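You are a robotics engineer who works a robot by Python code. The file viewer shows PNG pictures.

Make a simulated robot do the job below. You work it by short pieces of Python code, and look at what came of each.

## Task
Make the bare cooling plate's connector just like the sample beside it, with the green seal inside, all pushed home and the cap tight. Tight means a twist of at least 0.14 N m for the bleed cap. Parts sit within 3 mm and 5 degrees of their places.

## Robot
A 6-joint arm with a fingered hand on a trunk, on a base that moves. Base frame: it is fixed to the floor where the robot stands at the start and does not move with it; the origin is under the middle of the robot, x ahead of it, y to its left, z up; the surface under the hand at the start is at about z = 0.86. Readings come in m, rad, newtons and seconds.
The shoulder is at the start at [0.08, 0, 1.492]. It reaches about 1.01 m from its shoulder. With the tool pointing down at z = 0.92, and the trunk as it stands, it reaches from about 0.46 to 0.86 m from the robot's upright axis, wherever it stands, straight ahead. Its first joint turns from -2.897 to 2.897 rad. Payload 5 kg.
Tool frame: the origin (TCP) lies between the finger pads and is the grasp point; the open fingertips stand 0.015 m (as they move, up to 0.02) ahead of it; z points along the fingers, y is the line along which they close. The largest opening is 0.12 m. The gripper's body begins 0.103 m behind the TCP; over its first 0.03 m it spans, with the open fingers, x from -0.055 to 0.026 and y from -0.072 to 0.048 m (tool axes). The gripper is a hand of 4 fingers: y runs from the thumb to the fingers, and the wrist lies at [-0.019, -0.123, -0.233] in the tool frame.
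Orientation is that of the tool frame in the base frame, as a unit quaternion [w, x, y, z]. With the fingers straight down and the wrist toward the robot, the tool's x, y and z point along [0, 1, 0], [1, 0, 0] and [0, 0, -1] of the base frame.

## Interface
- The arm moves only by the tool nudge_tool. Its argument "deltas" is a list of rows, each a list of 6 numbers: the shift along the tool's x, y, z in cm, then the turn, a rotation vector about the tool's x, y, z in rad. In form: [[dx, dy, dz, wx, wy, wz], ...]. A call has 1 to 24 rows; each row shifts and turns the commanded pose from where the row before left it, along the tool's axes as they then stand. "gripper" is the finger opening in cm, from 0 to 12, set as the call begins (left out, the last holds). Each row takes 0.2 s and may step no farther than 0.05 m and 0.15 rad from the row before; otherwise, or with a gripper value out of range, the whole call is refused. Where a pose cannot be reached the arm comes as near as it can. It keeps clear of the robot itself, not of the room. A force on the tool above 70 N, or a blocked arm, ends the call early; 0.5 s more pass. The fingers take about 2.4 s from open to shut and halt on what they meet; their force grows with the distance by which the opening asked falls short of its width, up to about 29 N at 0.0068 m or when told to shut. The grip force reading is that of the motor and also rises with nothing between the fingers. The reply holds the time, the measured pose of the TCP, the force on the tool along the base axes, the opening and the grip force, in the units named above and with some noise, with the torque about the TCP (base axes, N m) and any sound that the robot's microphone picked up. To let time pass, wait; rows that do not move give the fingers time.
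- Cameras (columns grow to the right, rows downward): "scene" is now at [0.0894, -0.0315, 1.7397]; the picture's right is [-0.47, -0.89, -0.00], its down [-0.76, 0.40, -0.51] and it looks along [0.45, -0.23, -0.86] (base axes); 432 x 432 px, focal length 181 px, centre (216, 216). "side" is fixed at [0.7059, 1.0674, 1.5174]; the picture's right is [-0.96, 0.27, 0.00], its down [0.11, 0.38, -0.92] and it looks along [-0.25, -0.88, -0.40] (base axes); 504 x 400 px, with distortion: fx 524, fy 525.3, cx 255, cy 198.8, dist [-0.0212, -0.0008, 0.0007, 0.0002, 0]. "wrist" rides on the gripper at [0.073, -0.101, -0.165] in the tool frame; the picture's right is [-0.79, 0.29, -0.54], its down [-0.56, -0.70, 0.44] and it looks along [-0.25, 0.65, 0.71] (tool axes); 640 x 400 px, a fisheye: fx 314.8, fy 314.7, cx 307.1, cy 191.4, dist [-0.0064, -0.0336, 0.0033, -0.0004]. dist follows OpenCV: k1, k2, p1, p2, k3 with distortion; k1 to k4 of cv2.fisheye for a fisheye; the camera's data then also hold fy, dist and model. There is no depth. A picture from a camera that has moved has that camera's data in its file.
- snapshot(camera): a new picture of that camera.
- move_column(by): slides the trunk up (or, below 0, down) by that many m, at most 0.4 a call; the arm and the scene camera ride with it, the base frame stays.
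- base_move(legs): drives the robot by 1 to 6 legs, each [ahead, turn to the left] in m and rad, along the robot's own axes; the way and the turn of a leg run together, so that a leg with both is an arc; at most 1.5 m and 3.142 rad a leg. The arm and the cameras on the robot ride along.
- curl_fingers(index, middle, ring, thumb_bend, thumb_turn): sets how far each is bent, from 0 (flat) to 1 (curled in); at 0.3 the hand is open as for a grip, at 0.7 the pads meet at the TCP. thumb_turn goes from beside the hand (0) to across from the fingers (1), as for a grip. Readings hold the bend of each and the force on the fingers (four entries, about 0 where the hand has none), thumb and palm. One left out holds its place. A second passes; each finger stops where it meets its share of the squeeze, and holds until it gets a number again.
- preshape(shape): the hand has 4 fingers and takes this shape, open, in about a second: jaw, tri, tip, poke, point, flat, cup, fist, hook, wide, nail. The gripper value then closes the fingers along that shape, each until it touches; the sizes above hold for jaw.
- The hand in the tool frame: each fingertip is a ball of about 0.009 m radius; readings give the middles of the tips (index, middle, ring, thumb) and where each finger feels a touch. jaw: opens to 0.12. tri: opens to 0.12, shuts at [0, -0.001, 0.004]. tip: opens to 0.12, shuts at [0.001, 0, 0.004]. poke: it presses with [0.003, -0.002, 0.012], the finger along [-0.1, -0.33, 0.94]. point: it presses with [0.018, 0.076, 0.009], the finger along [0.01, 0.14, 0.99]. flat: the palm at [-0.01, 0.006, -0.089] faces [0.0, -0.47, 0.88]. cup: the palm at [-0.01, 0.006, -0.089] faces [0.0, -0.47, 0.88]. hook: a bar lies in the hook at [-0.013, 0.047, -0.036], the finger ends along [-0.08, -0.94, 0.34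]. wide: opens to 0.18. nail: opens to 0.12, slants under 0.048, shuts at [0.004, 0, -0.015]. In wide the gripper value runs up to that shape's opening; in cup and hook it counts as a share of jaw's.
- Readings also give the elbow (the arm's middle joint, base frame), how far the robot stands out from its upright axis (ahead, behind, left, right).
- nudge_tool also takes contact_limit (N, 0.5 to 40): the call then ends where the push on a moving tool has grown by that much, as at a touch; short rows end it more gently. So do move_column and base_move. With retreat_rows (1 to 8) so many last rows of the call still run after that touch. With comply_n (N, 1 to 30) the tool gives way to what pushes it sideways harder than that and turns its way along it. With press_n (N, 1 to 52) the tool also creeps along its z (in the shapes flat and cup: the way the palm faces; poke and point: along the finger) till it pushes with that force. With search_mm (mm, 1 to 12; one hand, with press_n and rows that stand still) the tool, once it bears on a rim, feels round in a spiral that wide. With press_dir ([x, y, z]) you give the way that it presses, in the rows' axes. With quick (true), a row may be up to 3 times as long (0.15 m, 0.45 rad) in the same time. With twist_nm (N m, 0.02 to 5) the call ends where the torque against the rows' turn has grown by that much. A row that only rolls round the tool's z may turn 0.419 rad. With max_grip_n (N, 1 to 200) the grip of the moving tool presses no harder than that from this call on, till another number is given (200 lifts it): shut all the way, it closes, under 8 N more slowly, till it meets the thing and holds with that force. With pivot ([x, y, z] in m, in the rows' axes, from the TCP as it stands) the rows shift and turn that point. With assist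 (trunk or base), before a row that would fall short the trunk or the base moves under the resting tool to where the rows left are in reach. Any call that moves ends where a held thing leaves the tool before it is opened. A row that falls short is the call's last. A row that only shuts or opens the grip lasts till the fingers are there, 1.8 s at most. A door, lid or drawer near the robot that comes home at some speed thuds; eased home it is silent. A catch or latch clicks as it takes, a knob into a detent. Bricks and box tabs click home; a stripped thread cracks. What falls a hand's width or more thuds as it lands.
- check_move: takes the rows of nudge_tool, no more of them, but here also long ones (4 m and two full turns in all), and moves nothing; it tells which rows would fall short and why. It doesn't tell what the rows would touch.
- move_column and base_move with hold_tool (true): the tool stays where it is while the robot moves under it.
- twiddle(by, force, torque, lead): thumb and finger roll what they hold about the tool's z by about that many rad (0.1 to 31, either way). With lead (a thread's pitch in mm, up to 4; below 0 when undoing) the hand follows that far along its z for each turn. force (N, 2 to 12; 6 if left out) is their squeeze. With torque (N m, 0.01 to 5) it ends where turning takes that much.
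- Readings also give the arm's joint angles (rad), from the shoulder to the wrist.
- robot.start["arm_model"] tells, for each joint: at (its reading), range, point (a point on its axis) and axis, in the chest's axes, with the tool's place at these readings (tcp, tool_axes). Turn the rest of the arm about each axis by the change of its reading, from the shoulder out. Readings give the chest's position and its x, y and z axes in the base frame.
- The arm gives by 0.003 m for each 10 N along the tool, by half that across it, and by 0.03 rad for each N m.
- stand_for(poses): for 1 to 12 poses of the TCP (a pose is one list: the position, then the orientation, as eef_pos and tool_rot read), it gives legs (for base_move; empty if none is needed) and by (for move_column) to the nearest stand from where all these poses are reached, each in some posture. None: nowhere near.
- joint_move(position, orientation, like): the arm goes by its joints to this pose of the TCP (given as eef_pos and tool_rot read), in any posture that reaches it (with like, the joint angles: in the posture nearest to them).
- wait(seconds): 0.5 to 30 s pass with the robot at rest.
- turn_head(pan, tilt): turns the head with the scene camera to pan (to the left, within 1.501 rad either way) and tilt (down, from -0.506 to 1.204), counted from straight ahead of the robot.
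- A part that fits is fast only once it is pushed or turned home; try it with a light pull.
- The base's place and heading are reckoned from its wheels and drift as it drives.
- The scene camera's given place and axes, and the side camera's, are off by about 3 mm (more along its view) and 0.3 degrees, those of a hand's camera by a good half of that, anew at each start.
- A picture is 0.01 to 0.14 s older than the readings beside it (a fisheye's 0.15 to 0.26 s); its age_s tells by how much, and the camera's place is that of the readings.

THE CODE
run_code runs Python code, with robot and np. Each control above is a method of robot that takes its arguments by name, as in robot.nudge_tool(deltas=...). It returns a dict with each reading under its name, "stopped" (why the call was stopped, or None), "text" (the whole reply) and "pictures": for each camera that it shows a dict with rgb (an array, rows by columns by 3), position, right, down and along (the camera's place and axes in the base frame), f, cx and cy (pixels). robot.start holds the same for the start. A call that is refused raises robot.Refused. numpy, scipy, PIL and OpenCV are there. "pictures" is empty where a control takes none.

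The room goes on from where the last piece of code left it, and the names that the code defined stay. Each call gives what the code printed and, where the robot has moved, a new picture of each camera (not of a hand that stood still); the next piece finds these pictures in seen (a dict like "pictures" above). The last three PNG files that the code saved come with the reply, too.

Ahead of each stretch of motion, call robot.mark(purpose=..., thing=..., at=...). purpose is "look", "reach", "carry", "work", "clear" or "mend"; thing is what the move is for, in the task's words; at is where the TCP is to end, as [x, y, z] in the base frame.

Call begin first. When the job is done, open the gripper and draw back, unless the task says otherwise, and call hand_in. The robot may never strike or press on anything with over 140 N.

Request:
begin()

```text
The code runs in /workdir/runs/start0.
t: 0.0
eef_pos: [0.184, -0.5667, 1.0815]
tool_rot: [0.0, 0.707, 0.707, 0.0]
ft_force: [-0.4, -1.5, -0.5]
torque: [0.0, 0.01, 0.0]
grip_width: 0.1198
grip_force: 0.1
shape: jaw
bend: [0.3, 0.3, 0.3, 0.3, 0.97]
finger forces: [0.0, 0.1, 0.0, 0.1, 0.0, 0.1]
fingertips: [[0.0078, 0.0687, 0.004], [-0.0142, 0.0683, 0.0051], [-0.0362, 0.0689, -0.0001], [0.0003, -0.0687, 0.0012]]
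joint angles: [1.604, 0.627, 0.0, 1.45, 0.717, -1.986, -1.272]
elbow: [0.069, -0.2723, 1.1871]
trunk travel left (down, up): [-0.771, 0.069]
robot x, y, heading: [-0.0009, -0.0011, 0.002]
stands out: [0.296, 0.296, 0.338, 0.638]
chest position: [-0.0003, 0.0001, 1.4922]
chest axes: [[1.0, 0.0, 0.0], [0.0, 1.0, 0.0002], [0.0, -0.0002, 1.0]]
head pan, tilt: [-0.483, 1.04]
at 0 s; pictures: scene, wrist, side
```

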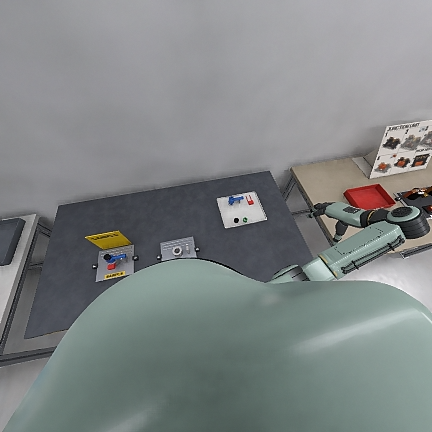

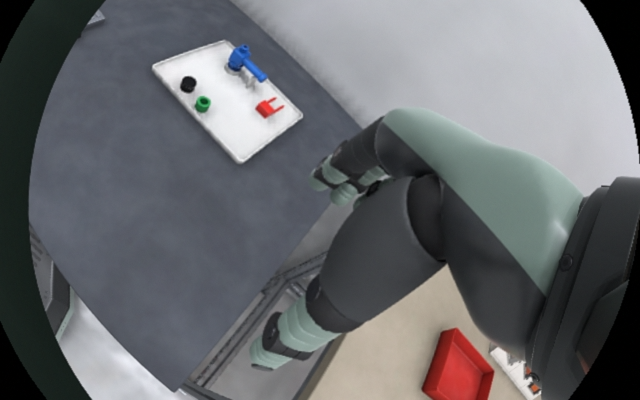

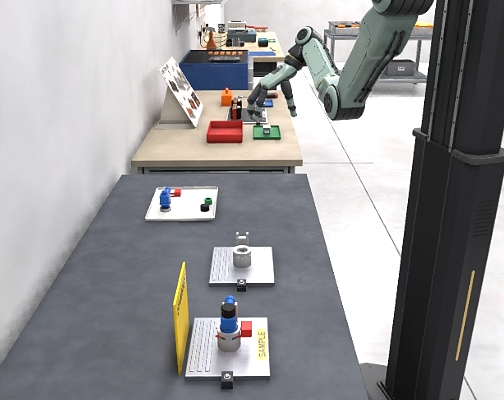

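```python
import numpy as np, cv2
from PIL import Image
print(robot.start.keys())
for k,v in robot.start['pictures'].items():
    print(k,{a:(b if a!='rgb' else b.shape) for a,b in v.items()})
print(robot.start['arm_model'])
def crop(p,x0,y0,x1,y1,s,name):
    im=Image.fromarray(p['rgb']).crop((x0,y0,x1,y1)).resize((int((x1-x0)*s),int((y1-y0)*s)),Image.BICUBIC); im.save(name)
P=robot.start['pictures']
crop(P['side'],160,220,300,400,6,'a.png')
crop(P['scene'],70,170,290,300,5,'b.png')
crop(P['wrist'],140,20,320,180,6,'c.png')
```

```text
dict_keys(['stopped', 'text', 't', 'eef_pos', 'tool_rot', 'ft_force', 'torque', 'grip_width', 'grip_force', 'shape', 'bend', 'finger forces', 'fingertips', 'joint angles', 'elbow', 'trunk travel left (down, up)', 'robot x, y, heading', 'stands out', 'chest position', 'chest axes', 'head pan, tilt', 'pictures', 'arm_model'])
scene {'position': array([ 0.0894, -0.0315,  1.7397]), 'right': array([-4.650e-01, -8.853e-01, -2.000e-04]), 'down': array([-0.7638,  0.4013, -0.5055]), 'along': array([ 0.4476, -0.2349, -0.8628]), 'f': 181.0, 'cx': 216.0, 'cy': 216.0, 'age_s': 0.048, 'rgb': (432, 432, 3)}
wrist {'position': array([ 0.0831, -0.4939,  1.2475]), 'right': array([ 0.2883, -0.789 ,  0.5425]), 'down': array([-0.7012, -0.5598, -0.4416]), 'along': array([ 0.6521, -0.2531, -0.7147]), 'f': 314.8, 'cx': 307.1, 'cy': 191.4, 'fy': 314.7, 'dist': array([-0.0064, -0.0336,  0.0033, -0.0004]), 'model': 'fisheye', 'age_s': 0.191, 'rgb': (400, 640, 3)}
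side {'position': array([0.7059, 1.0674, 1.5174]), 'right': array([-0.9621,  0.2726,  0.    ]), 'down': array([ 0.1078,  0.3805, -0.9185]), 'along': array([-0.2504, -0.8837, -0.3954]), 'f': 524.0, 'cx': 255.0, 'cy': 198.8, 'fy': 525.3, 'dist': array([-0.0212, -0.0008,  0.0007,  0.0002,  0.    ]), 'model': 'radial', 'age_s': 0.105, 'rgb': (400, 504, 3)}
{'at': [1.60326, 0.62692, 0.0, 1.45002, 0.7175, -1.98706, -1.27235], 'range': [[-2.86234, 2.86234], [-1.15192, 2.16421], [0.0, 0.0], [0.03491, 2.56563], [-2.86234, 2.86234], [-2.00713, 2.00713], [-3.00197, 3.00197]], 'point': [[0.0799, 0.0003, 0.1051], [0.08, 0.0003, 0.0001], [0.0776, -0.0713, -0.0988], [0.0712, -0.2698, -0.3069], [0.0675, -0.3836, -0.288], [0.0609, -0.5856, -0.1759], [0.103, -0.5857, -0.2318]], 'axis': [[0.0, -0.0002, -1.0], [-0.9995, 0.0325, 0.0], [0.0, 0.0, 0.0], [-0.9995, 0.0325, 0.0], [-0.0284, -0.8741, 0.485], [-0.7633, -0.2942, -0.5751], [0.6018, -0.0002, -0.7987]], 'slides': [False, False, False, False, False, False, False], 'tcp': [0.1838, -0.5662, -0.4089], 'tool_axes': [[0.0, 1.0, -0.0002], [1.0, 0.0, 0.0], [0.0, -0.0002, -1.0]]}
at 0 s; pictures: a.png, b.png, c.png
```

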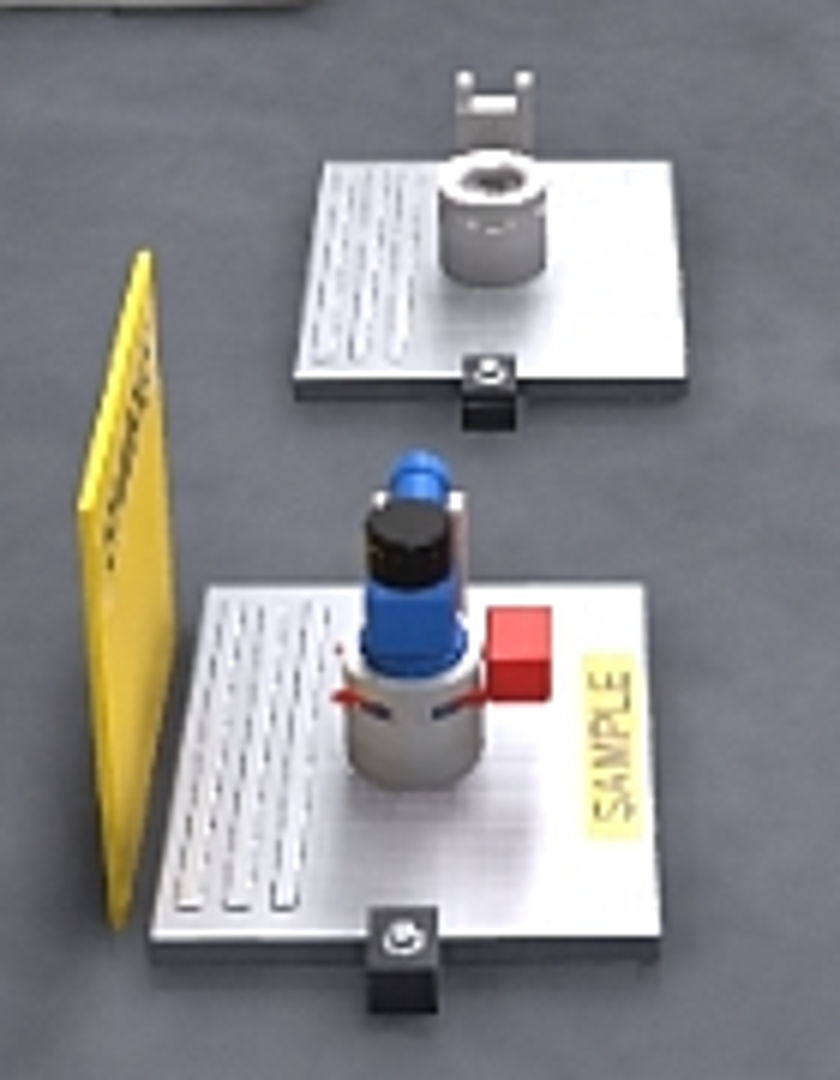

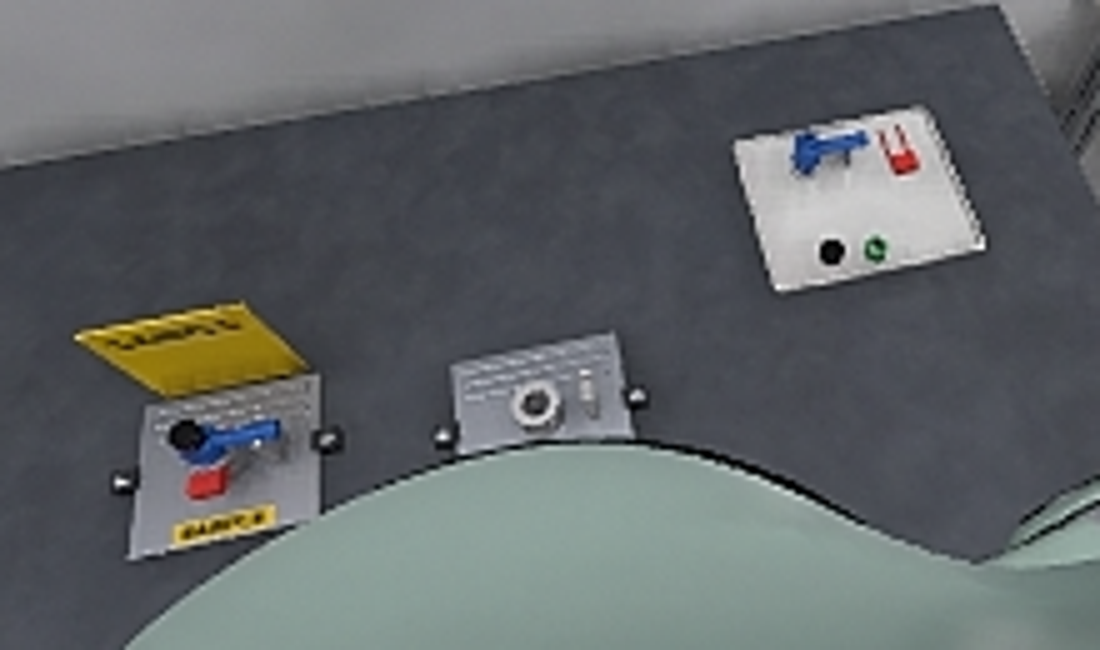

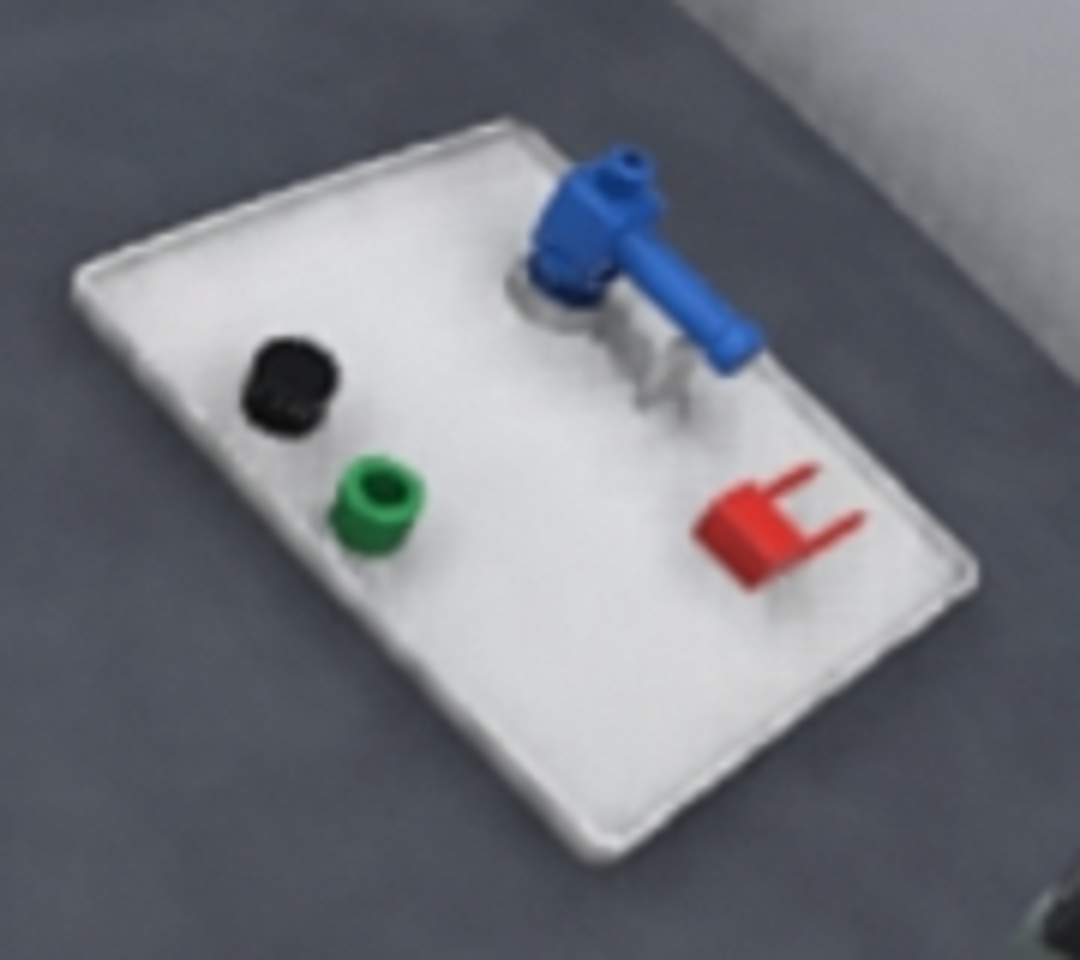

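```python
from scipy.spatial.transform import Rotation as Rot
from scipy.optimize import least_squares
from PIL import ImageDraw
def camR(p): return np.array([p['right'],p['down'],p['along']])
def proj(p,X):
    X=np.atleast_2d(np.array(X,float)); c=(X-p['position'])@camR(p).T
    m=p.get('model'); fx=p['f']; fy=p.get('fy',fx)
    if m=='fisheye':
        r=np.hypot(c[:,0],c[:,1]); th=np.arctan2(r,c[:,2]); k=p['dist']
        td=th*(1+k[0]*th**2+k[1]*th**4+k[2]*th**6+k[3]*th**8)
        s=td/np.maximum(r,1e-12); x=c[:,0]*s; y=c[:,1]*s
    else:
        x=c[:,0]/c[:,2]; y=c[:,1]/c[:,2]
        if m=='radial':
            k1,k2,p1,p2,k3=p['dist']; r2=x*x+y*y; g=1+k1*r2+k2*r2*r2+k3*r2**3
            x,y=x*g+2*p1*x*y+p2*(r2+2*x*x), y*g+p1*(r2+2*y*y)+2*p2*x*y
    return np.c_[fx*x+p['cx'],fy*y+p['cy']]
def ray(p,u,v):
    m=p.get('model'); fx=p['f']; fy=p.get('fy',fx)
    x=(u-p['cx'])/fx; y=(v-p['cy'])/fy
    if m=='fisheye':
        td=np.hypot(x,y); th=td; k=p['dist']
        for i in range(30): th=td/(1+k[0]*th**2+k[1]*th**4+k[2]*th**6+k[3]*th**8)
        d=np.array([x/td*np.sin(th),y/td*np.sin(th),np.cos(th)])
    else:
        if m=='radial':
            k1,k2,p1,p2,k3=p['dist']; x0,y0=x,y
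            for i in range(20):
                r2=x*x+y*y; g=1+k1*r2+k2*r2*r2+k3*r2**3
                x,y=(x0-2*p1*x*y-p2*(r2+2*x*x))/g,(y0-p1*(r2+2*y*y)-2*p2*x*y)/g
        d=np.array([x,y,1.])
    d=camR(p).T@d
    return d/np.linalg.norm(d)
def onz(p,u,v,z):
    d=ray(p,u,v); return p['position']+d*(z-p['position'][2])/d[2]
def tri(*obs):
    A=np.zeros((3,3)); b=np.zeros(3)
    for p,u,v in obs:
        d=ray(p,u,v); M=np.eye(3)-np.outer(d,d); A+=M; b+=M@p['position']
    X=np.linalg.solve(A,b)
    return X,[np.round(proj(p,X)[0]-[u,v],1) for p,u,v in obs]
def snap(cam,n=1):
    ims=[]
    for i in range(n):
        r=robot.snapshot(camera=cam); p=r['pictures'][cam] if 'pictures' in r else r
        ims.append(p['rgb'].astype(float))
    p=dict(p); p['rgb']=np.clip(np.mean(ims,0)+.5,0,255).astype(np.uint8); return p
def view(p,x0,y0,x1,y1,s,name,pts=None,step=10,gam=1.0,lines=None):
    a=p['rgb']
    if gam!=1: a=(255*(a/255.)**gam).astype(np.uint8)
    im=Image.fromarray(a).crop((x0,y0,x1,y1)).resize((int((x1-x0)*s),int((y1-y0)*s)),Image.BICUBIC)
    d=ImageDraw.Draw(im)
    T=lambda u,v:((u+.5-x0)*s,(v+.5-y0)*s)
    for u in range((x0//step+1)*step,x1,step):
        X=T(u,0)[0]; d.line([X,0,X,8],fill=(255,255,0)); d.text((X+2,8),str(u),fill=(255,0,255))
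    for v in range((y0//step+1)*step,y1,step):
        Y=T(0,v)[1]; d.line([0,Y,8,Y],fill=(255,255,0)); d.text((10,Y-5),str(v),fill=(255,0,255))
    if pts is not None:
        for u,v in proj(p,pts):
            X,Y=T(u,v); d.ellipse([X-2,Y-2,X+2,Y+2],fill=(255,0,255))
    if lines is not None:
        for L in lines:
            d.line([T(u,v) for u,v in proj(p,L)],fill=(255,120,0),width=1)
    im.save(name)
np.set_printoptions(precision=4,suppress=True,linewidth=150)
S0=snap('side',6); C0=snap('scene',6); W0=snap('wrist',6)
print(S0['position'],C0['position'],W0['position'])
view(S0,140,175,230,230,11,'a.png')
view(S0,200,220,285,300,11,'b.png')
view(S0,180,285,280,395,10,'c.png')
```

```text
[0.7059 1.0674 1.5174] [ 0.0894 -0.0315  1.7397] [ 0.0831 -0.4939  1.2475]
at 0 s; pictures: a.png, b.png, c.png
```

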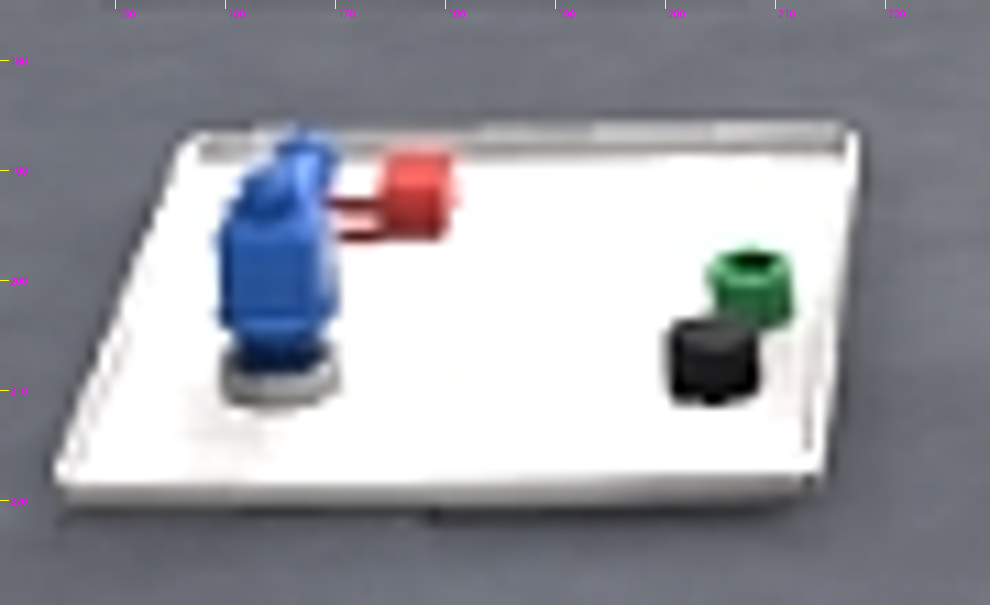

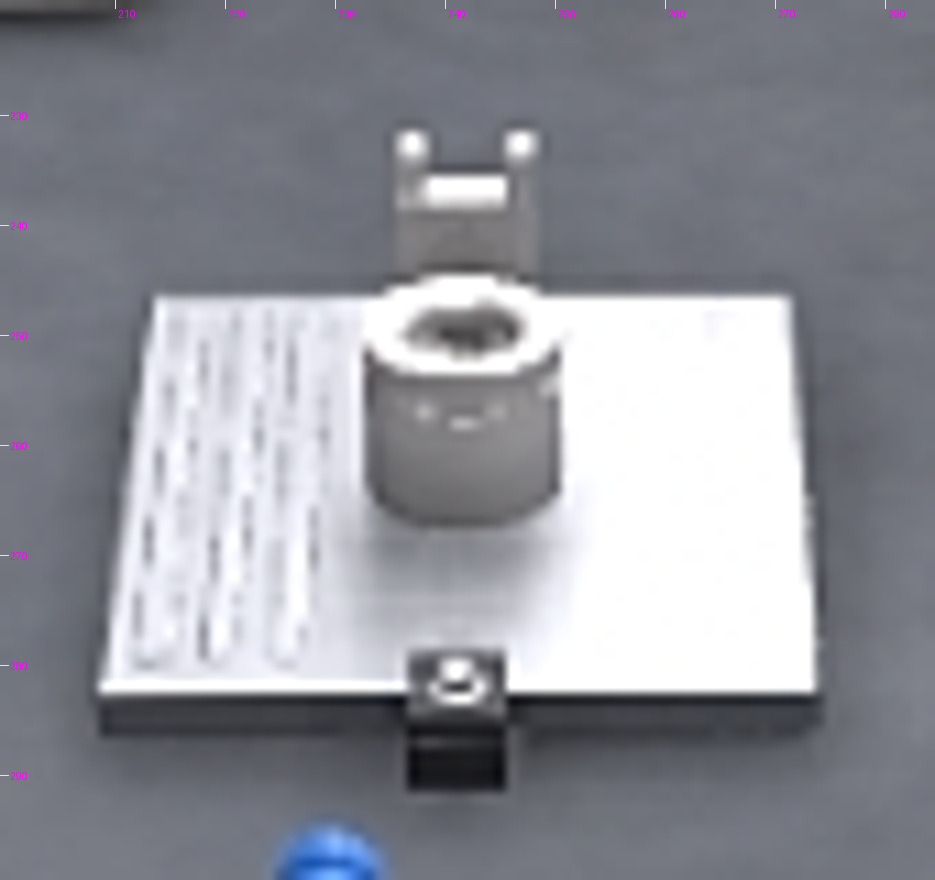

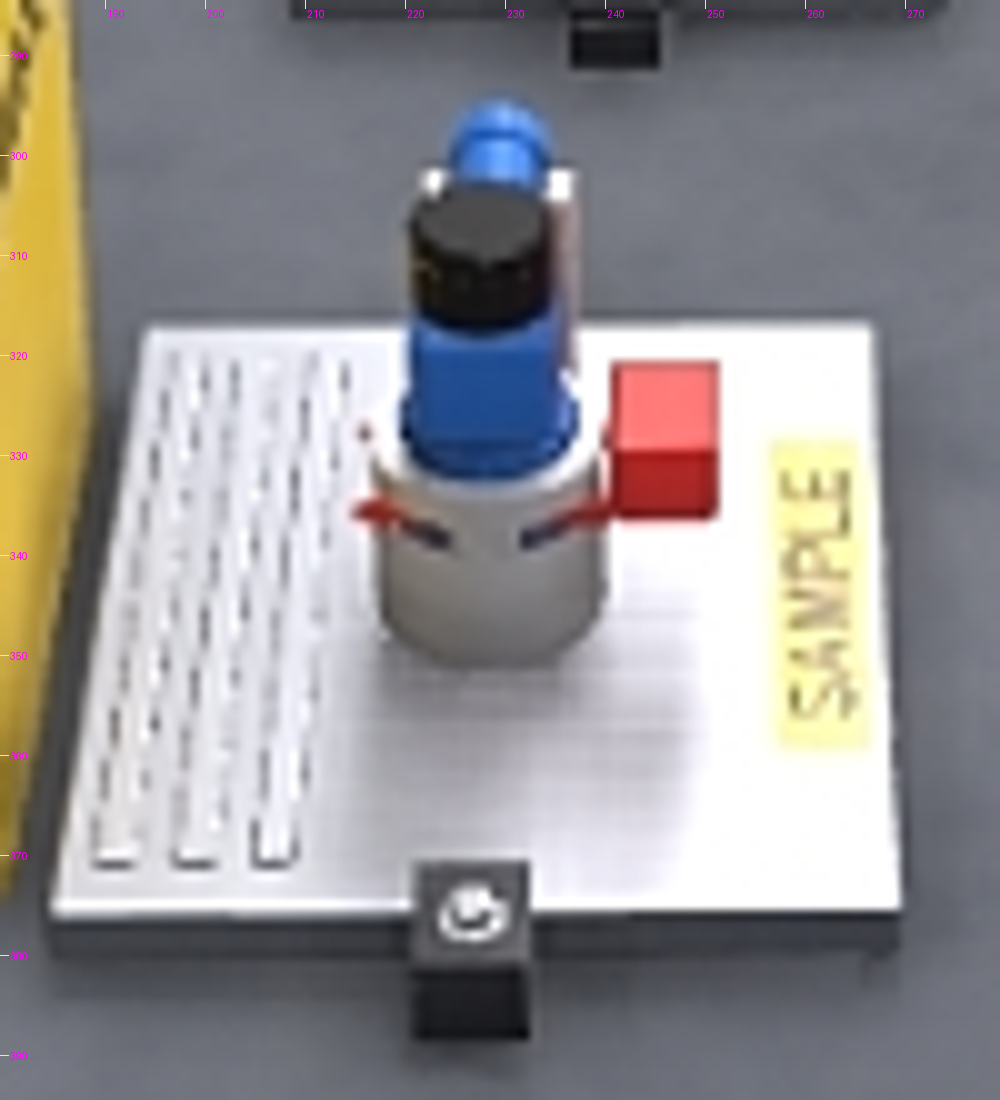

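```python
view(C0,210,185,275,235,15,'a.png',step=5)
view(C0,85,225,205,290,9,'b.png',step=5)
view(W0,145,30,310,170,7,'c.png')
```

```text
at 0 s; pictures: a.png, b.png, c.png
```

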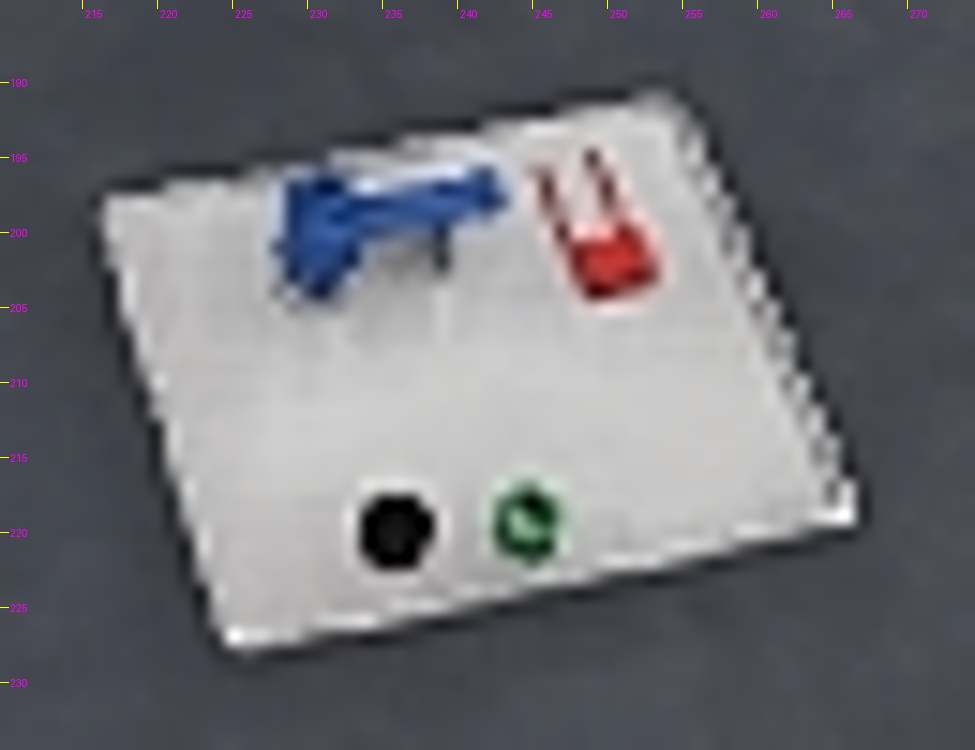

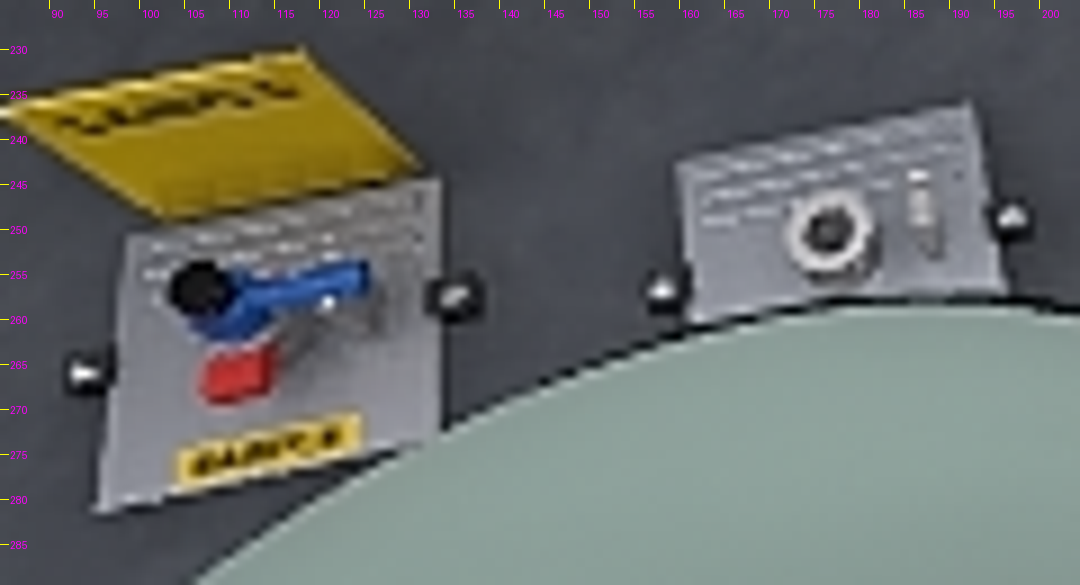

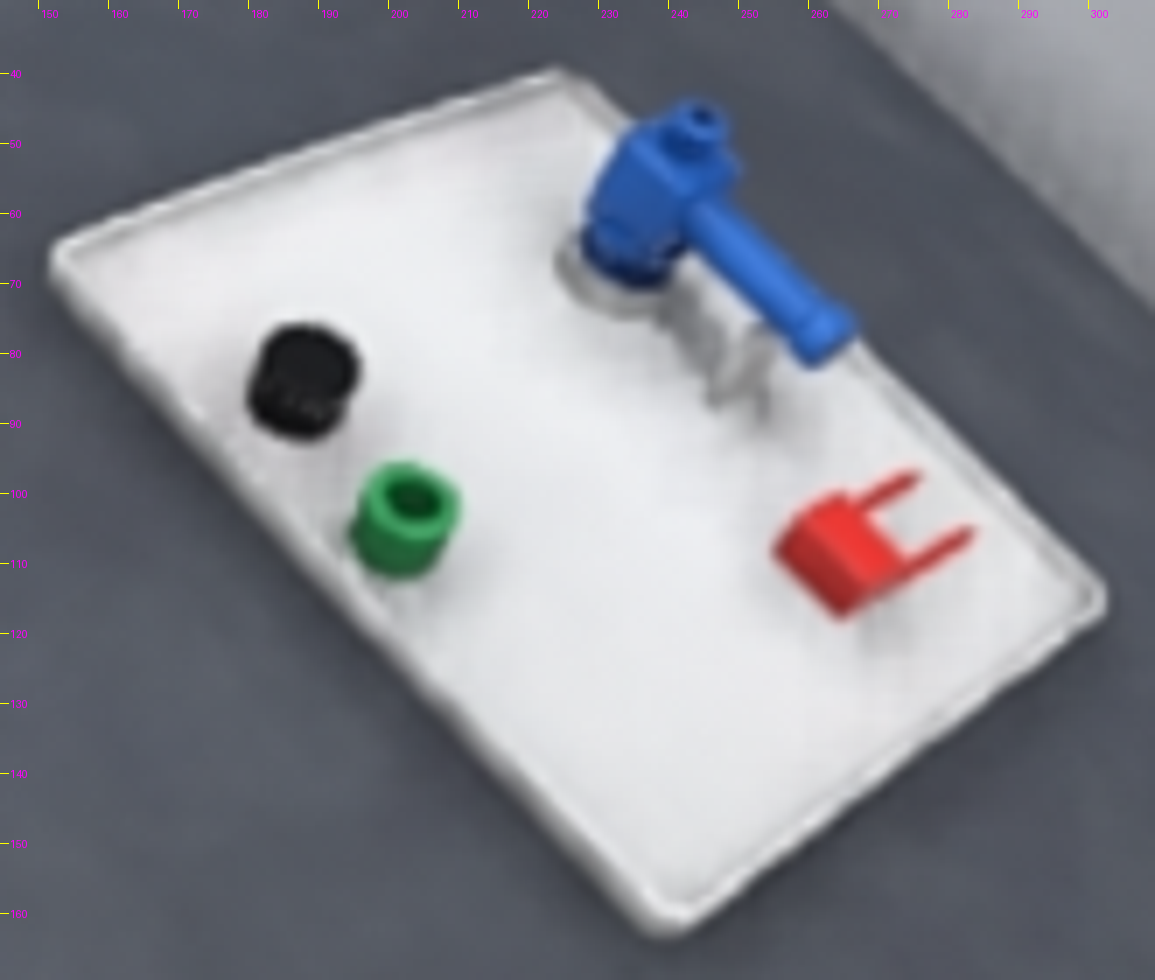

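```python
def px(x0,y0,s): return lambda X,Y:(x0+X/s-.5,y0+Y/s-.5)
sa=px(140,175,11); sb=px(200,220,11); sc=px(180,285,10); ca=px(210,185,15); cb=px(85,225,9); wc=px(145,30,7)
def T(name,*o):
    X,e=tri(*[(p,*uv) for p,uv in o]); print(name,X,e); return X
T('seal top',(S0,sa(750,265)),(W0,wc(412,500)))
T('seal top3',(S0,sa(750,265)),(W0,wc(412,500)),(C0,ca(528,520)))
T('cap top',(S0,sa(714,335)),(W0,wc(311,362)))
T('nipple top',(S0,sa(265,185)),(W0,wc(703,117)))
T('spout end',(S0,sa(303,160)),(W0,wc(830,342)))
T('clip top',(S0,sa(417,170)),(W0,wc(848,540)))
T('tray c near-left',(S0,sa(820,478)),(W0,wc(55,255)),(C0,ca(228,645)))
T('tray c far-left',(S0,sa(58,475)),(W0,wc(560,72)),(C0,ca(103,200)))
T('tray c far-right',(S0,sa(190,135)),(W0,wc(1103,595)),(C0,ca(670,98)))
T('tray c near-right',(S0,sa(857,130)),(W0,wc(668,928)),(C0,ca(855,520)))
T('port top',(S0,sb(464,327)),(C0,cb(827,232)))
T('plate far-left',(S0,sb(98,692)),(C0,cb(675,165)))
T('plate far-right',(S0,sb(157,297)),(C0,cb(970,103)))
T('bolt',(S0,sb(457,672)),(C0,cb(661,291)))
T('post far',(S0,sb(411,143)),(C0,cb(917,178)))
T('sample cap',(S0,sc(480,225)),(C0,cb(197,287)))
T('sample clip',(S0,sc(665,405)),(C0,cb(235,370)))
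T('sample spout',(S0,sc(502,150)),(C0,cb(365,275)))
T('sample far-left',(S0,sc(50,912)),(C0,cb(128,237)))
T('sample far-right',(S0,sc(148,328)),(C0,cb(440,178)))
T('sample near-left',(S0,sc(902,908)),(C0,cb(97,514)))
```

```text
seal top [ 0.4438 -0.3992  0.8816] [array([-0.6, -0.5]), array([-1.3,  0.8])]
seal top3 [ 0.4446 -0.397   0.8811] [array([-0.7, -0.1]), array([-2.2,  0.1]), array([ 0.4, -0.2])]
cap top [ 0.4625 -0.3553  0.8813] [array([-0.7, -0.6]), array([-1.3,  0.8])]
nipple top [ 0.5771 -0.3872  0.9262] [array([-0.6, -0.7]), array([-1.3,  0.8])]
spout end [ 0.5593 -0.4524  0.9046] [array([-0.3, -0.3]), array([-0.6,  0.4])]
clip top [ 0.5233 -0.4882  0.8833] [array([-0.2, -0.3]), array([-0.6,  0.4])]
tray c near-left [ 0.4526 -0.2783  0.8713] [array([-1.8, -0.3]), array([-2.6, -0.1]), array([0.6, 0.2])]
tray c far-left [ 0.6426 -0.3268  0.8738] [array([-1. , -0.1]), array([ 0.2, -1. ]), array([0.4, 0.6])]
tray c far-right [ 0.5834 -0.5532  0.8746] [array([-0.5, -0. ]), array([-0.7, -0.6]), array([0.4, 0.2])]
tray c near-right [ 0.391  -0.505   0.8741] [array([-0.6, -0.1]), array([-1.7, -0.1]), array([ 0.4, -0. ])]
port top [ 0.4373 -0.001   0.9131] [array([-0.4, -0.2]), array([-0. ,  0.2])]
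plate far-left [0.5311 0.0618 0.8749] [array([-0.2, -0.1]), array([-0. ,  0.1])]
plate far-right [ 0.4864 -0.1009  0.8761] [array([-0.7, -0.4]), array([0. , 0.4])]
bolt [0.4613 0.0905 0.8848] [array([0.2, 0. ]), array([ 0. , -0.1])]
post far [ 0.4354 -0.0546  0.9313] [array([-0.4, -0.2]), array([0. , 0.2])]
sample cap [0.5365 0.282  0.9577] [array([-0.4, -0.2]), array([-0. ,  0.2])]
sample clip [0.5052 0.2899 0.9175] [array([-1.1, -0.4]), array([-0.1,  0.5])]
sample spout [0.5185 0.2167 0.9284] [array([-0.9, -0.4]), array([-0. ,  0.4])]
sample far-left [0.6304 0.3439 0.8742] [array([-0.8, -0.4]), array([-0. ,  0.3])]
sample far-right [0.5847 0.1819 0.8746] [array([-0.5, -0.3]), array([-0. ,  0.2])]
sample near-left [0.4865 0.3836 0.8739] [array([-0.5, -0.2]), array([-0.1,  0.2])]
at 0 s; pictures: none, as the robot has not moved
```

```python
R0=np.array([[0,1,0],[1,0,0],[0,0,-1.]]).T
def Rz(d): return Rot.from_euler('z',d,degrees=True).as_matrix()
def Ryaw(d): return Rz(d)@R0
def quat(R):
    q=Rot.from_matrix(R).as_quat(); return [q[3],q[0],q[1],q[2]]
def q2R(q): return Rot.from_quat([q[1],q[2],q[3],q[0]]).as_matrix()
def pose(p,R): return [float(x) for x in list(p)+quat(R)]
Y=-15.4
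base=[pose([0.444,-0.398,0.878],Ryaw(Y)),pose([0.437,0,0.92],Ryaw(Y)),pose([0.437,0,1.02],Ryaw(Y)),pose([0.577,-0.387,0.905],Ryaw(Y)),pose([0.4625,-0.355,0.98],Ryaw(Y))]
for extra in (None,90,-90):
    ps=list(base)
    if extra: ps+=[pose([0.523,-0.488,0.878],Ryaw(Y+extra)),pose([0.36,0.02,0.91],Ryaw(Y+extra)),pose([0.405,0.008,0.91],Ryaw(Y+extra)),pose([0.36,0.02,0.98],Ryaw(Y+extra))]
    print(extra,robot.stand_for(poses=ps))
AM=robot.start['arm_model']
def FK(q,chest=np.array([0,0,1.4922])):
    R=np.eye(3); t=np.zeros(3); pts=[]
    for i in range(7):
        pts.append(R@np.array(AM['point'][i])+t+chest)
        if i==2: continue
        Ri=Rot.from_rotvec(np.array(AM['axis'][i])*(q[i]-AM['at'][i])).as_matrix(); p=np.array(AM['point'][i])
        t=t+R@(p-Ri@p); R=R@Ri
    return R@np.array(AM['tcp'])+t+chest, R@np.array(AM['tool_axes']).T, pts
idx=[0,1,3,4,5,6]
def IK(p,R,q0,chest=np.array([0,0,1.4922]),bound=True):
    def f(x):
        q=np.zeros(7); q[idx]=x; P,RR,_=FK(q,chest)
        return np.r_[P-p,0.3*Rot.from_matrix(RR@R.T).as_rotvec()]
    lo=np.array([AM['range'][i][0] for i in idx]); hi=np.array([AM['range'][i][1] for i in idx])
    x0=np.clip(np.array(q0)[idx],lo+1e-3,hi-1e-3)
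    s=least_squares(f,x0,bounds=(lo,hi) if bound else (-np.inf,np.inf))
    q=np.zeros(7); q[idx]=s.x
    return q,np.linalg.norm(s.fun)
q0=np.array(robot.start['joint angles'])
print(FK(q0)[:2])
for dz in (0,-0.1,-0.2):
  for bx in (0,-0.1,-0.2):
    print('dz',dz,'bx',bx)
    for nm,p,y in [('seal',[0.444,-0.398,0.878],Y),('elbow',[0.577,-0.387,0.905],Y),('port',[0.437,0,0.92],Y),('porthi',[0.437,0,1.02],Y),('clip+',[0.523,-0.488,0.878],Y+90),('ins+',[0.37,0.02,0.91],Y+90),('clip-',[0.523,-0.488,0.878],Y-90),('ins-',[0.37,0.02,0.91],Y-90)]:
        q,e=IK(np.array(p),Ryaw(y),q0,np.array([bx,0,1.4922+dz]))
        print('  ',nm,np.round(q,2),round(e,4))
```

```text
None {'stopped': None, 'text': 'legs: [[0.0, -1.571], [0.15, 0.0], [0.0, 1.571]]\nby: 0.0', 'legs': [[0.0, -1.571], [0.15, 0.0], [0.0, 1.571]], 'by': 0.0, 'pictures': {}}
90 {'stopped': None, 'text': 'legs: [[0.0, 1.25], [-0.2372, 0.0], [0.0, -1.25]]\nby: -0.1', 'legs': [[0.0, 1.25], [-0.2372, 0.0], [0.0, -1.25]], 'by': -0.1, 'pictures': {}}
-90 {'stopped': None, 'text': 'legs: None\nby: None', 'legs': None, 'by': None, 'pictures': {}}
(array([ 0.1834, -0.5666,  1.0833]), array([[ 0.0019,  1.    , -0.0001],
       [ 1.    , -0.0019, -0.0008],
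       [-0.0008, -0.0001, -1.    ]]))
dz 0 bx 0
   seal [ 1.01  0.18  0.    1.54  0.44 -1.25 -0.78] 0.0
   elbow [ 0.79  0.38  0.    1.33  0.33 -1.15 -0.56] 0.0
   port [-0.06 -0.35  0.    2.2  -0.21 -1.24  0.33] 0.0
   porthi [-0.06 -0.26  0.    2.44 -0.19 -1.57  0.27] 0.0
   clip+ [ 0.96  1.    0.    0.21  0.48 -1.5  -2.36] 0.0665
   ins+ [ 0.36 -0.2   0.    2.05  0.67 -1.85 -1.47] 0.0
   clip- [ 0.67  0.55  0.    0.97 -0.61 -1.29  1.27] 0.0
   ins- [-0.39 -0.19  0.    1.98 -0.58 -2.01  2.  ] 0.0505
dz 0 bx -0.1
   seal [ 0.85  0.34  0.    1.32  0.37 -1.12 -0.65] 0.0
   elbow [ 0.67  0.61  0.    0.96  0.29 -0.98 -0.49] 0.0
   port [-0.04 -0.1   0.    1.99 -0.19 -1.27  0.31] 0.0
   porthi [-0.04 -0.01  0.    2.2  -0.18 -1.58  0.25] 0.0
   clip+ [ 0.85  1.02  0.    0.21  0.52 -1.39 -2.27] 0.1087
   ins+ [ 0.27  0.04  0.    1.81  0.66 -1.79 -1.4 ] 0.0
   clip- [ 0.58  0.95  0.    0.21 -0.72 -1.03  1.59] 0.0133
   ins- [-0.32  0.08  0.    1.7  -0.61 -2.01  1.93] 0.0353
dz 0 bx -0.2
   seal [ 0.72  0.55  0.    0.97  0.33 -0.95 -0.56] 0.0
   elbow [ 0.57  0.99  0.    0.21  0.32 -0.57 -0.52] 0.0172
   port [-0.03  0.14  0.    1.71 -0.19 -1.24  0.3 ] 0.0
   porthi [-0.03  0.22  0.    1.92 -0.18 -1.51  0.25] 0.0
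   clip+ [ 0.76  1.04  0.    0.21  0.55 -1.27 -2.21] 0.1572
   ins+ [ 0.21  0.27  0.    1.51  0.65 -1.7  -1.4 ] 0.0
   clip- [ 0.52  0.98  0.    0.21 -0.71 -0.99  1.63] 0.0755
   ins- [-0.28  0.37  0.    1.36 -0.61 -2.01  1.93] 0.0049
dz -0.1 bx 0
   seal [ 1.01  0.22  0.    1.78  0.42 -1.5  -0.66] 0.0
   elbow [ 0.79  0.42  0.    1.57  0.31 -1.41 -0.48] 0.0
   port [-0.06 -0.26  0.    2.44 -0.19 -1.57  0.27] 0.0
   porthi [-0.06 -0.01  0.    2.57 -0.22 -1.96  0.19] 0.0192
   clip+ [ 0.96  1.12  0.    0.21  0.49 -1.67 -2.29] 0.0357
   ins+ [ 0.34 -0.16  0.    2.29  0.74 -2.01 -1.26] 0.0188
   clip- [ 0.67  0.55  0.    1.27 -0.59 -1.54  1.1 ] 0.0
   ins- [-0.33 -0.26  0.    2.25 -0.64 -2.01  1.82] 0.1038
dz -0.1 bx -0.1
   seal [ 0.85  0.37  0.    1.57  0.34 -1.38 -0.55] 0.0
   elbow [ 0.67  0.61  0.    1.24  0.25 -1.25 -0.4 ] 0.0
   port [-0.04 -0.01  0.    2.2  -0.18 -1.58  0.25] 0.0
   porthi [-0.04  0.17  0.    2.36 -0.19 -1.9   0.19] 0.0
   clip+ [ 0.86  1.14  0.    0.21  0.52 -1.55 -2.21] 0.0793
   ins+ [ 0.27  0.11  0.    2.03  0.73 -2.01 -1.2 ] 0.0027
   clip- [ 0.58  0.82  0.    0.76 -0.62 -1.4   1.31] 0.0
   ins- [-0.29  0.03  0.    1.97 -0.69 -2.01  1.76] 0.0929
dz -0.1 bx -0.2
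   seal [ 0.72  0.55  0.    1.27  0.28 -1.23 -0.46] 0.0
   elbow [ 0.58  0.9   0.    0.68  0.22 -0.98 -0.38] 0.0
   port [-0.03  0.22  0.    1.92 -0.18 -1.51  0.25] 0.0
   porthi [-0.03  0.36  0.    2.06 -0.18 -1.79  0.2 ] 0.0
   clip+ [ 0.77  1.16  0.    0.21  0.55 -1.42 -2.14] 0.1288
   ins+ [ 0.21  0.33  0.    1.72  0.69 -1.92 -1.23] 0.0
   clip- [ 0.51  1.11  0.    0.21 -0.67 -1.14  1.55] 0.0409
   ins- [-0.26  0.34  0.    1.58 -0.69 -2.01  1.77] 0.0679
dz -0.2 bx 0
   seal [ 1.01  0.33  0.    1.94  0.43 -1.75 -0.55] 0.0
   elbow [ 0.79  0.52  0.    1.71  0.3  -1.65 -0.4 ] 0.0
   port [-0.06 -0.01  0.    2.57 -0.22 -1.96  0.19] 0.0192
   porthi [-0.08  0.14  0.    2.57 -0.26 -2.01  0.15] 0.0823
   clip+ [ 0.96  1.24  0.    0.21  0.5  -1.83 -2.22] 0.0136
   ins+ [ 0.31 -0.14  0.    2.49  0.8  -2.01 -1.08] 0.0741
   clip- [ 0.67  0.62  0.    1.45 -0.6  -1.74  0.96] 0.0
   ins- [-0.29 -0.3   0.    2.49 -0.71 -2.01  1.64] 0.1544
dz -0.2 bx -0.1
   seal [ 0.85  0.46  0.    1.73  0.34 -1.63 -0.46] 0.0
   elbow [ 0.67  0.69  0.    1.4   0.24 -1.49 -0.35] 0.0
   port [-0.04  0.17  0.    2.36 -0.19 -1.9   0.19] 0.0
   porthi [-0.04  0.29  0.    2.45 -0.22 -2.01  0.14] 0.0428
   clip+ [ 0.86  1.26  0.    0.21  0.53 -1.7  -2.14] 0.0587
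   ins+ [ 0.26  0.14  0.    2.2   0.81 -2.01 -1.04] 0.0583
   clip- [ 0.58  0.84  0.    1.02 -0.61 -1.63  1.15] 0.0
   ins- [-0.29  0.02  0.    2.17 -0.8  -2.01  1.57] 0.1448
dz -0.2 bx -0.2
   seal [ 0.72  0.62  0.    1.45  0.27 -1.48 -0.39] 0.0
   elbow [ 0.58  0.92  0.    0.94  0.19 -1.25 -0.31] 0.0
   port [-0.03  0.36  0.    2.06 -0.18 -1.79  0.2 ] 0.0
   porthi [-0.03  0.54  0.    2.12 -0.2  -2.01  0.15] 0.0091
   clip+ [ 0.77  1.27  0.    0.21  0.56 -1.55 -2.08] 0.1091
   ins+ [ 0.22  0.4   0.    1.87  0.77 -2.01 -1.06] 0.0307
   clip- [ 0.51  1.23  0.    0.21 -0.65 -1.29  1.46] 0.017
   ins- [-0.26  0.34  0.    1.79 -0.81 -2.01  1.58] 0.1216
at 0 s; pictures: scene, wrist, side
```

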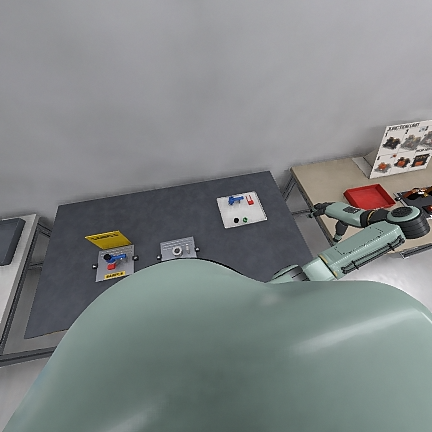

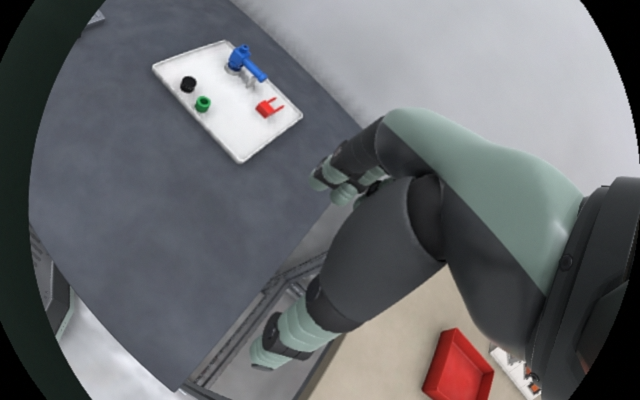

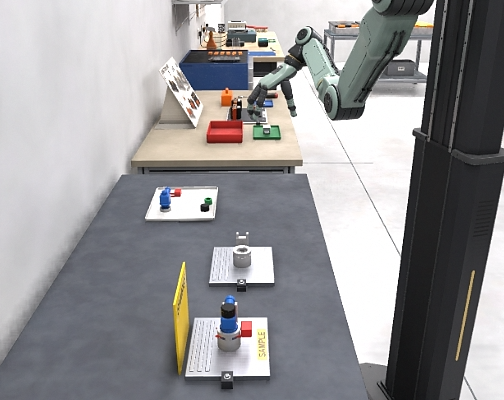

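```python
import time
print('table edge',onz(S0,307,174,0.86),onz(S0,365,399,0.86),onz(S0,123,175,0.86),onz(W0,180,392,0.86),onz(C0,25,338,0.86))
av=Rz(Y)@[1,0,0]; lv=Rz(Y)@[0,1,0]
print(av@onz(S0,307,174,0.86),av@onz(S0,365,399,0.86))
view(S0,330,250,504,400,5,'a.png')
Image.fromarray(cv2.resize(S0['rgb'],None,fx=2.4,fy=2.4,interpolation=cv2.INTER_CUBIC)).save('b.png')
need=[('seal',[0.444,-0.398,0.878],Y),('elbow',[0.577,-0.387,0.905],Y),('port',[0.437,0,0.915],Y),('porthi',[0.437,0,1.02],Y),('clip+',[0.523,-0.488,0.875],Y+90),('cliphi',[0.523,-0.488,0.95],Y+90),('ins+',[0.35,0.024,0.91],Y+90),('inshi',[0.35,0.024,0.98],Y+90)]
def test(bx,by,h,dz,lst=need):
    ps=[]
    for nm,p,y in lst:
        pp=Rz(-h)@(np.array(p)-[bx,by,dz]); ps.append(pose(pp,Ryaw(y-h)))
    r=robot.stand_for(poses=ps)
    return r['legs'],r['by']
t=time.time()
print(test(-0.075,-0.225,0,-0.1),time.time()-t)
def margins(bx,by,h,dz,lst=need):
    out=[]
    for nm,p,y in lst:
        pp=Rz(-h)@(np.array(p)-[bx,by,dz]); q,e=IK(pp,Ryaw(y-h),np.array([0.3,0.3,0,1.5,0.3,-1.4,-0.5]))
        out.append((nm,np.round(q[idx],2),round(e,3)))
    return out
for o in margins(-0.075,-0.225,0,-0.1): print(o)
```

```text
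table edge [ 0.0504 -0.566   0.86  ] [0.3433 0.4679 0.86  ] [ 0.6826 -0.7352  0.86  ] [ 0.0642 -0.5804  0.86  ] [0.399  0.6775 0.86  ]
0.1988982654819956 0.2066853995314843
([[0.0, -1.571], [0.15, 0.0], [0.0, 1.047]], 0.0) 0.8403623104095459
('seal', array([ 0.47, -0.01,  2.07,  0.12, -1.43, -0.18]), np.float64(0.0))
('elbow', array([ 0.32,  0.29,  1.77,  0.03, -1.41, -0.05]), np.float64(0.0))
('port', array([-0.66,  0.12,  2.04, -0.51, -1.71,  0.74]), np.float64(0.0))
('porthi', array([-0.66,  0.28,  2.19, -0.55, -1.98,  0.57]), np.float64(0.0))
('clip+', array([ 0.65,  0.71,  0.98,  0.63, -1.89, -1.82]), np.float64(0.0))
('cliphi', array([ 0.65,  0.74,  1.11,  0.68, -2.01, -1.7 ]), np.float64(0.013))
('ins+', array([-0.36,  0.03,  2.13,  0.51, -1.72, -0.75]), np.float64(0.0))
('inshi', array([-0.36,  0.13,  2.25,  0.54, -1.91, -0.63]), np.float64(0.0))
at 0 s; pictures: scene, wrist, side, a.png, b.png
```

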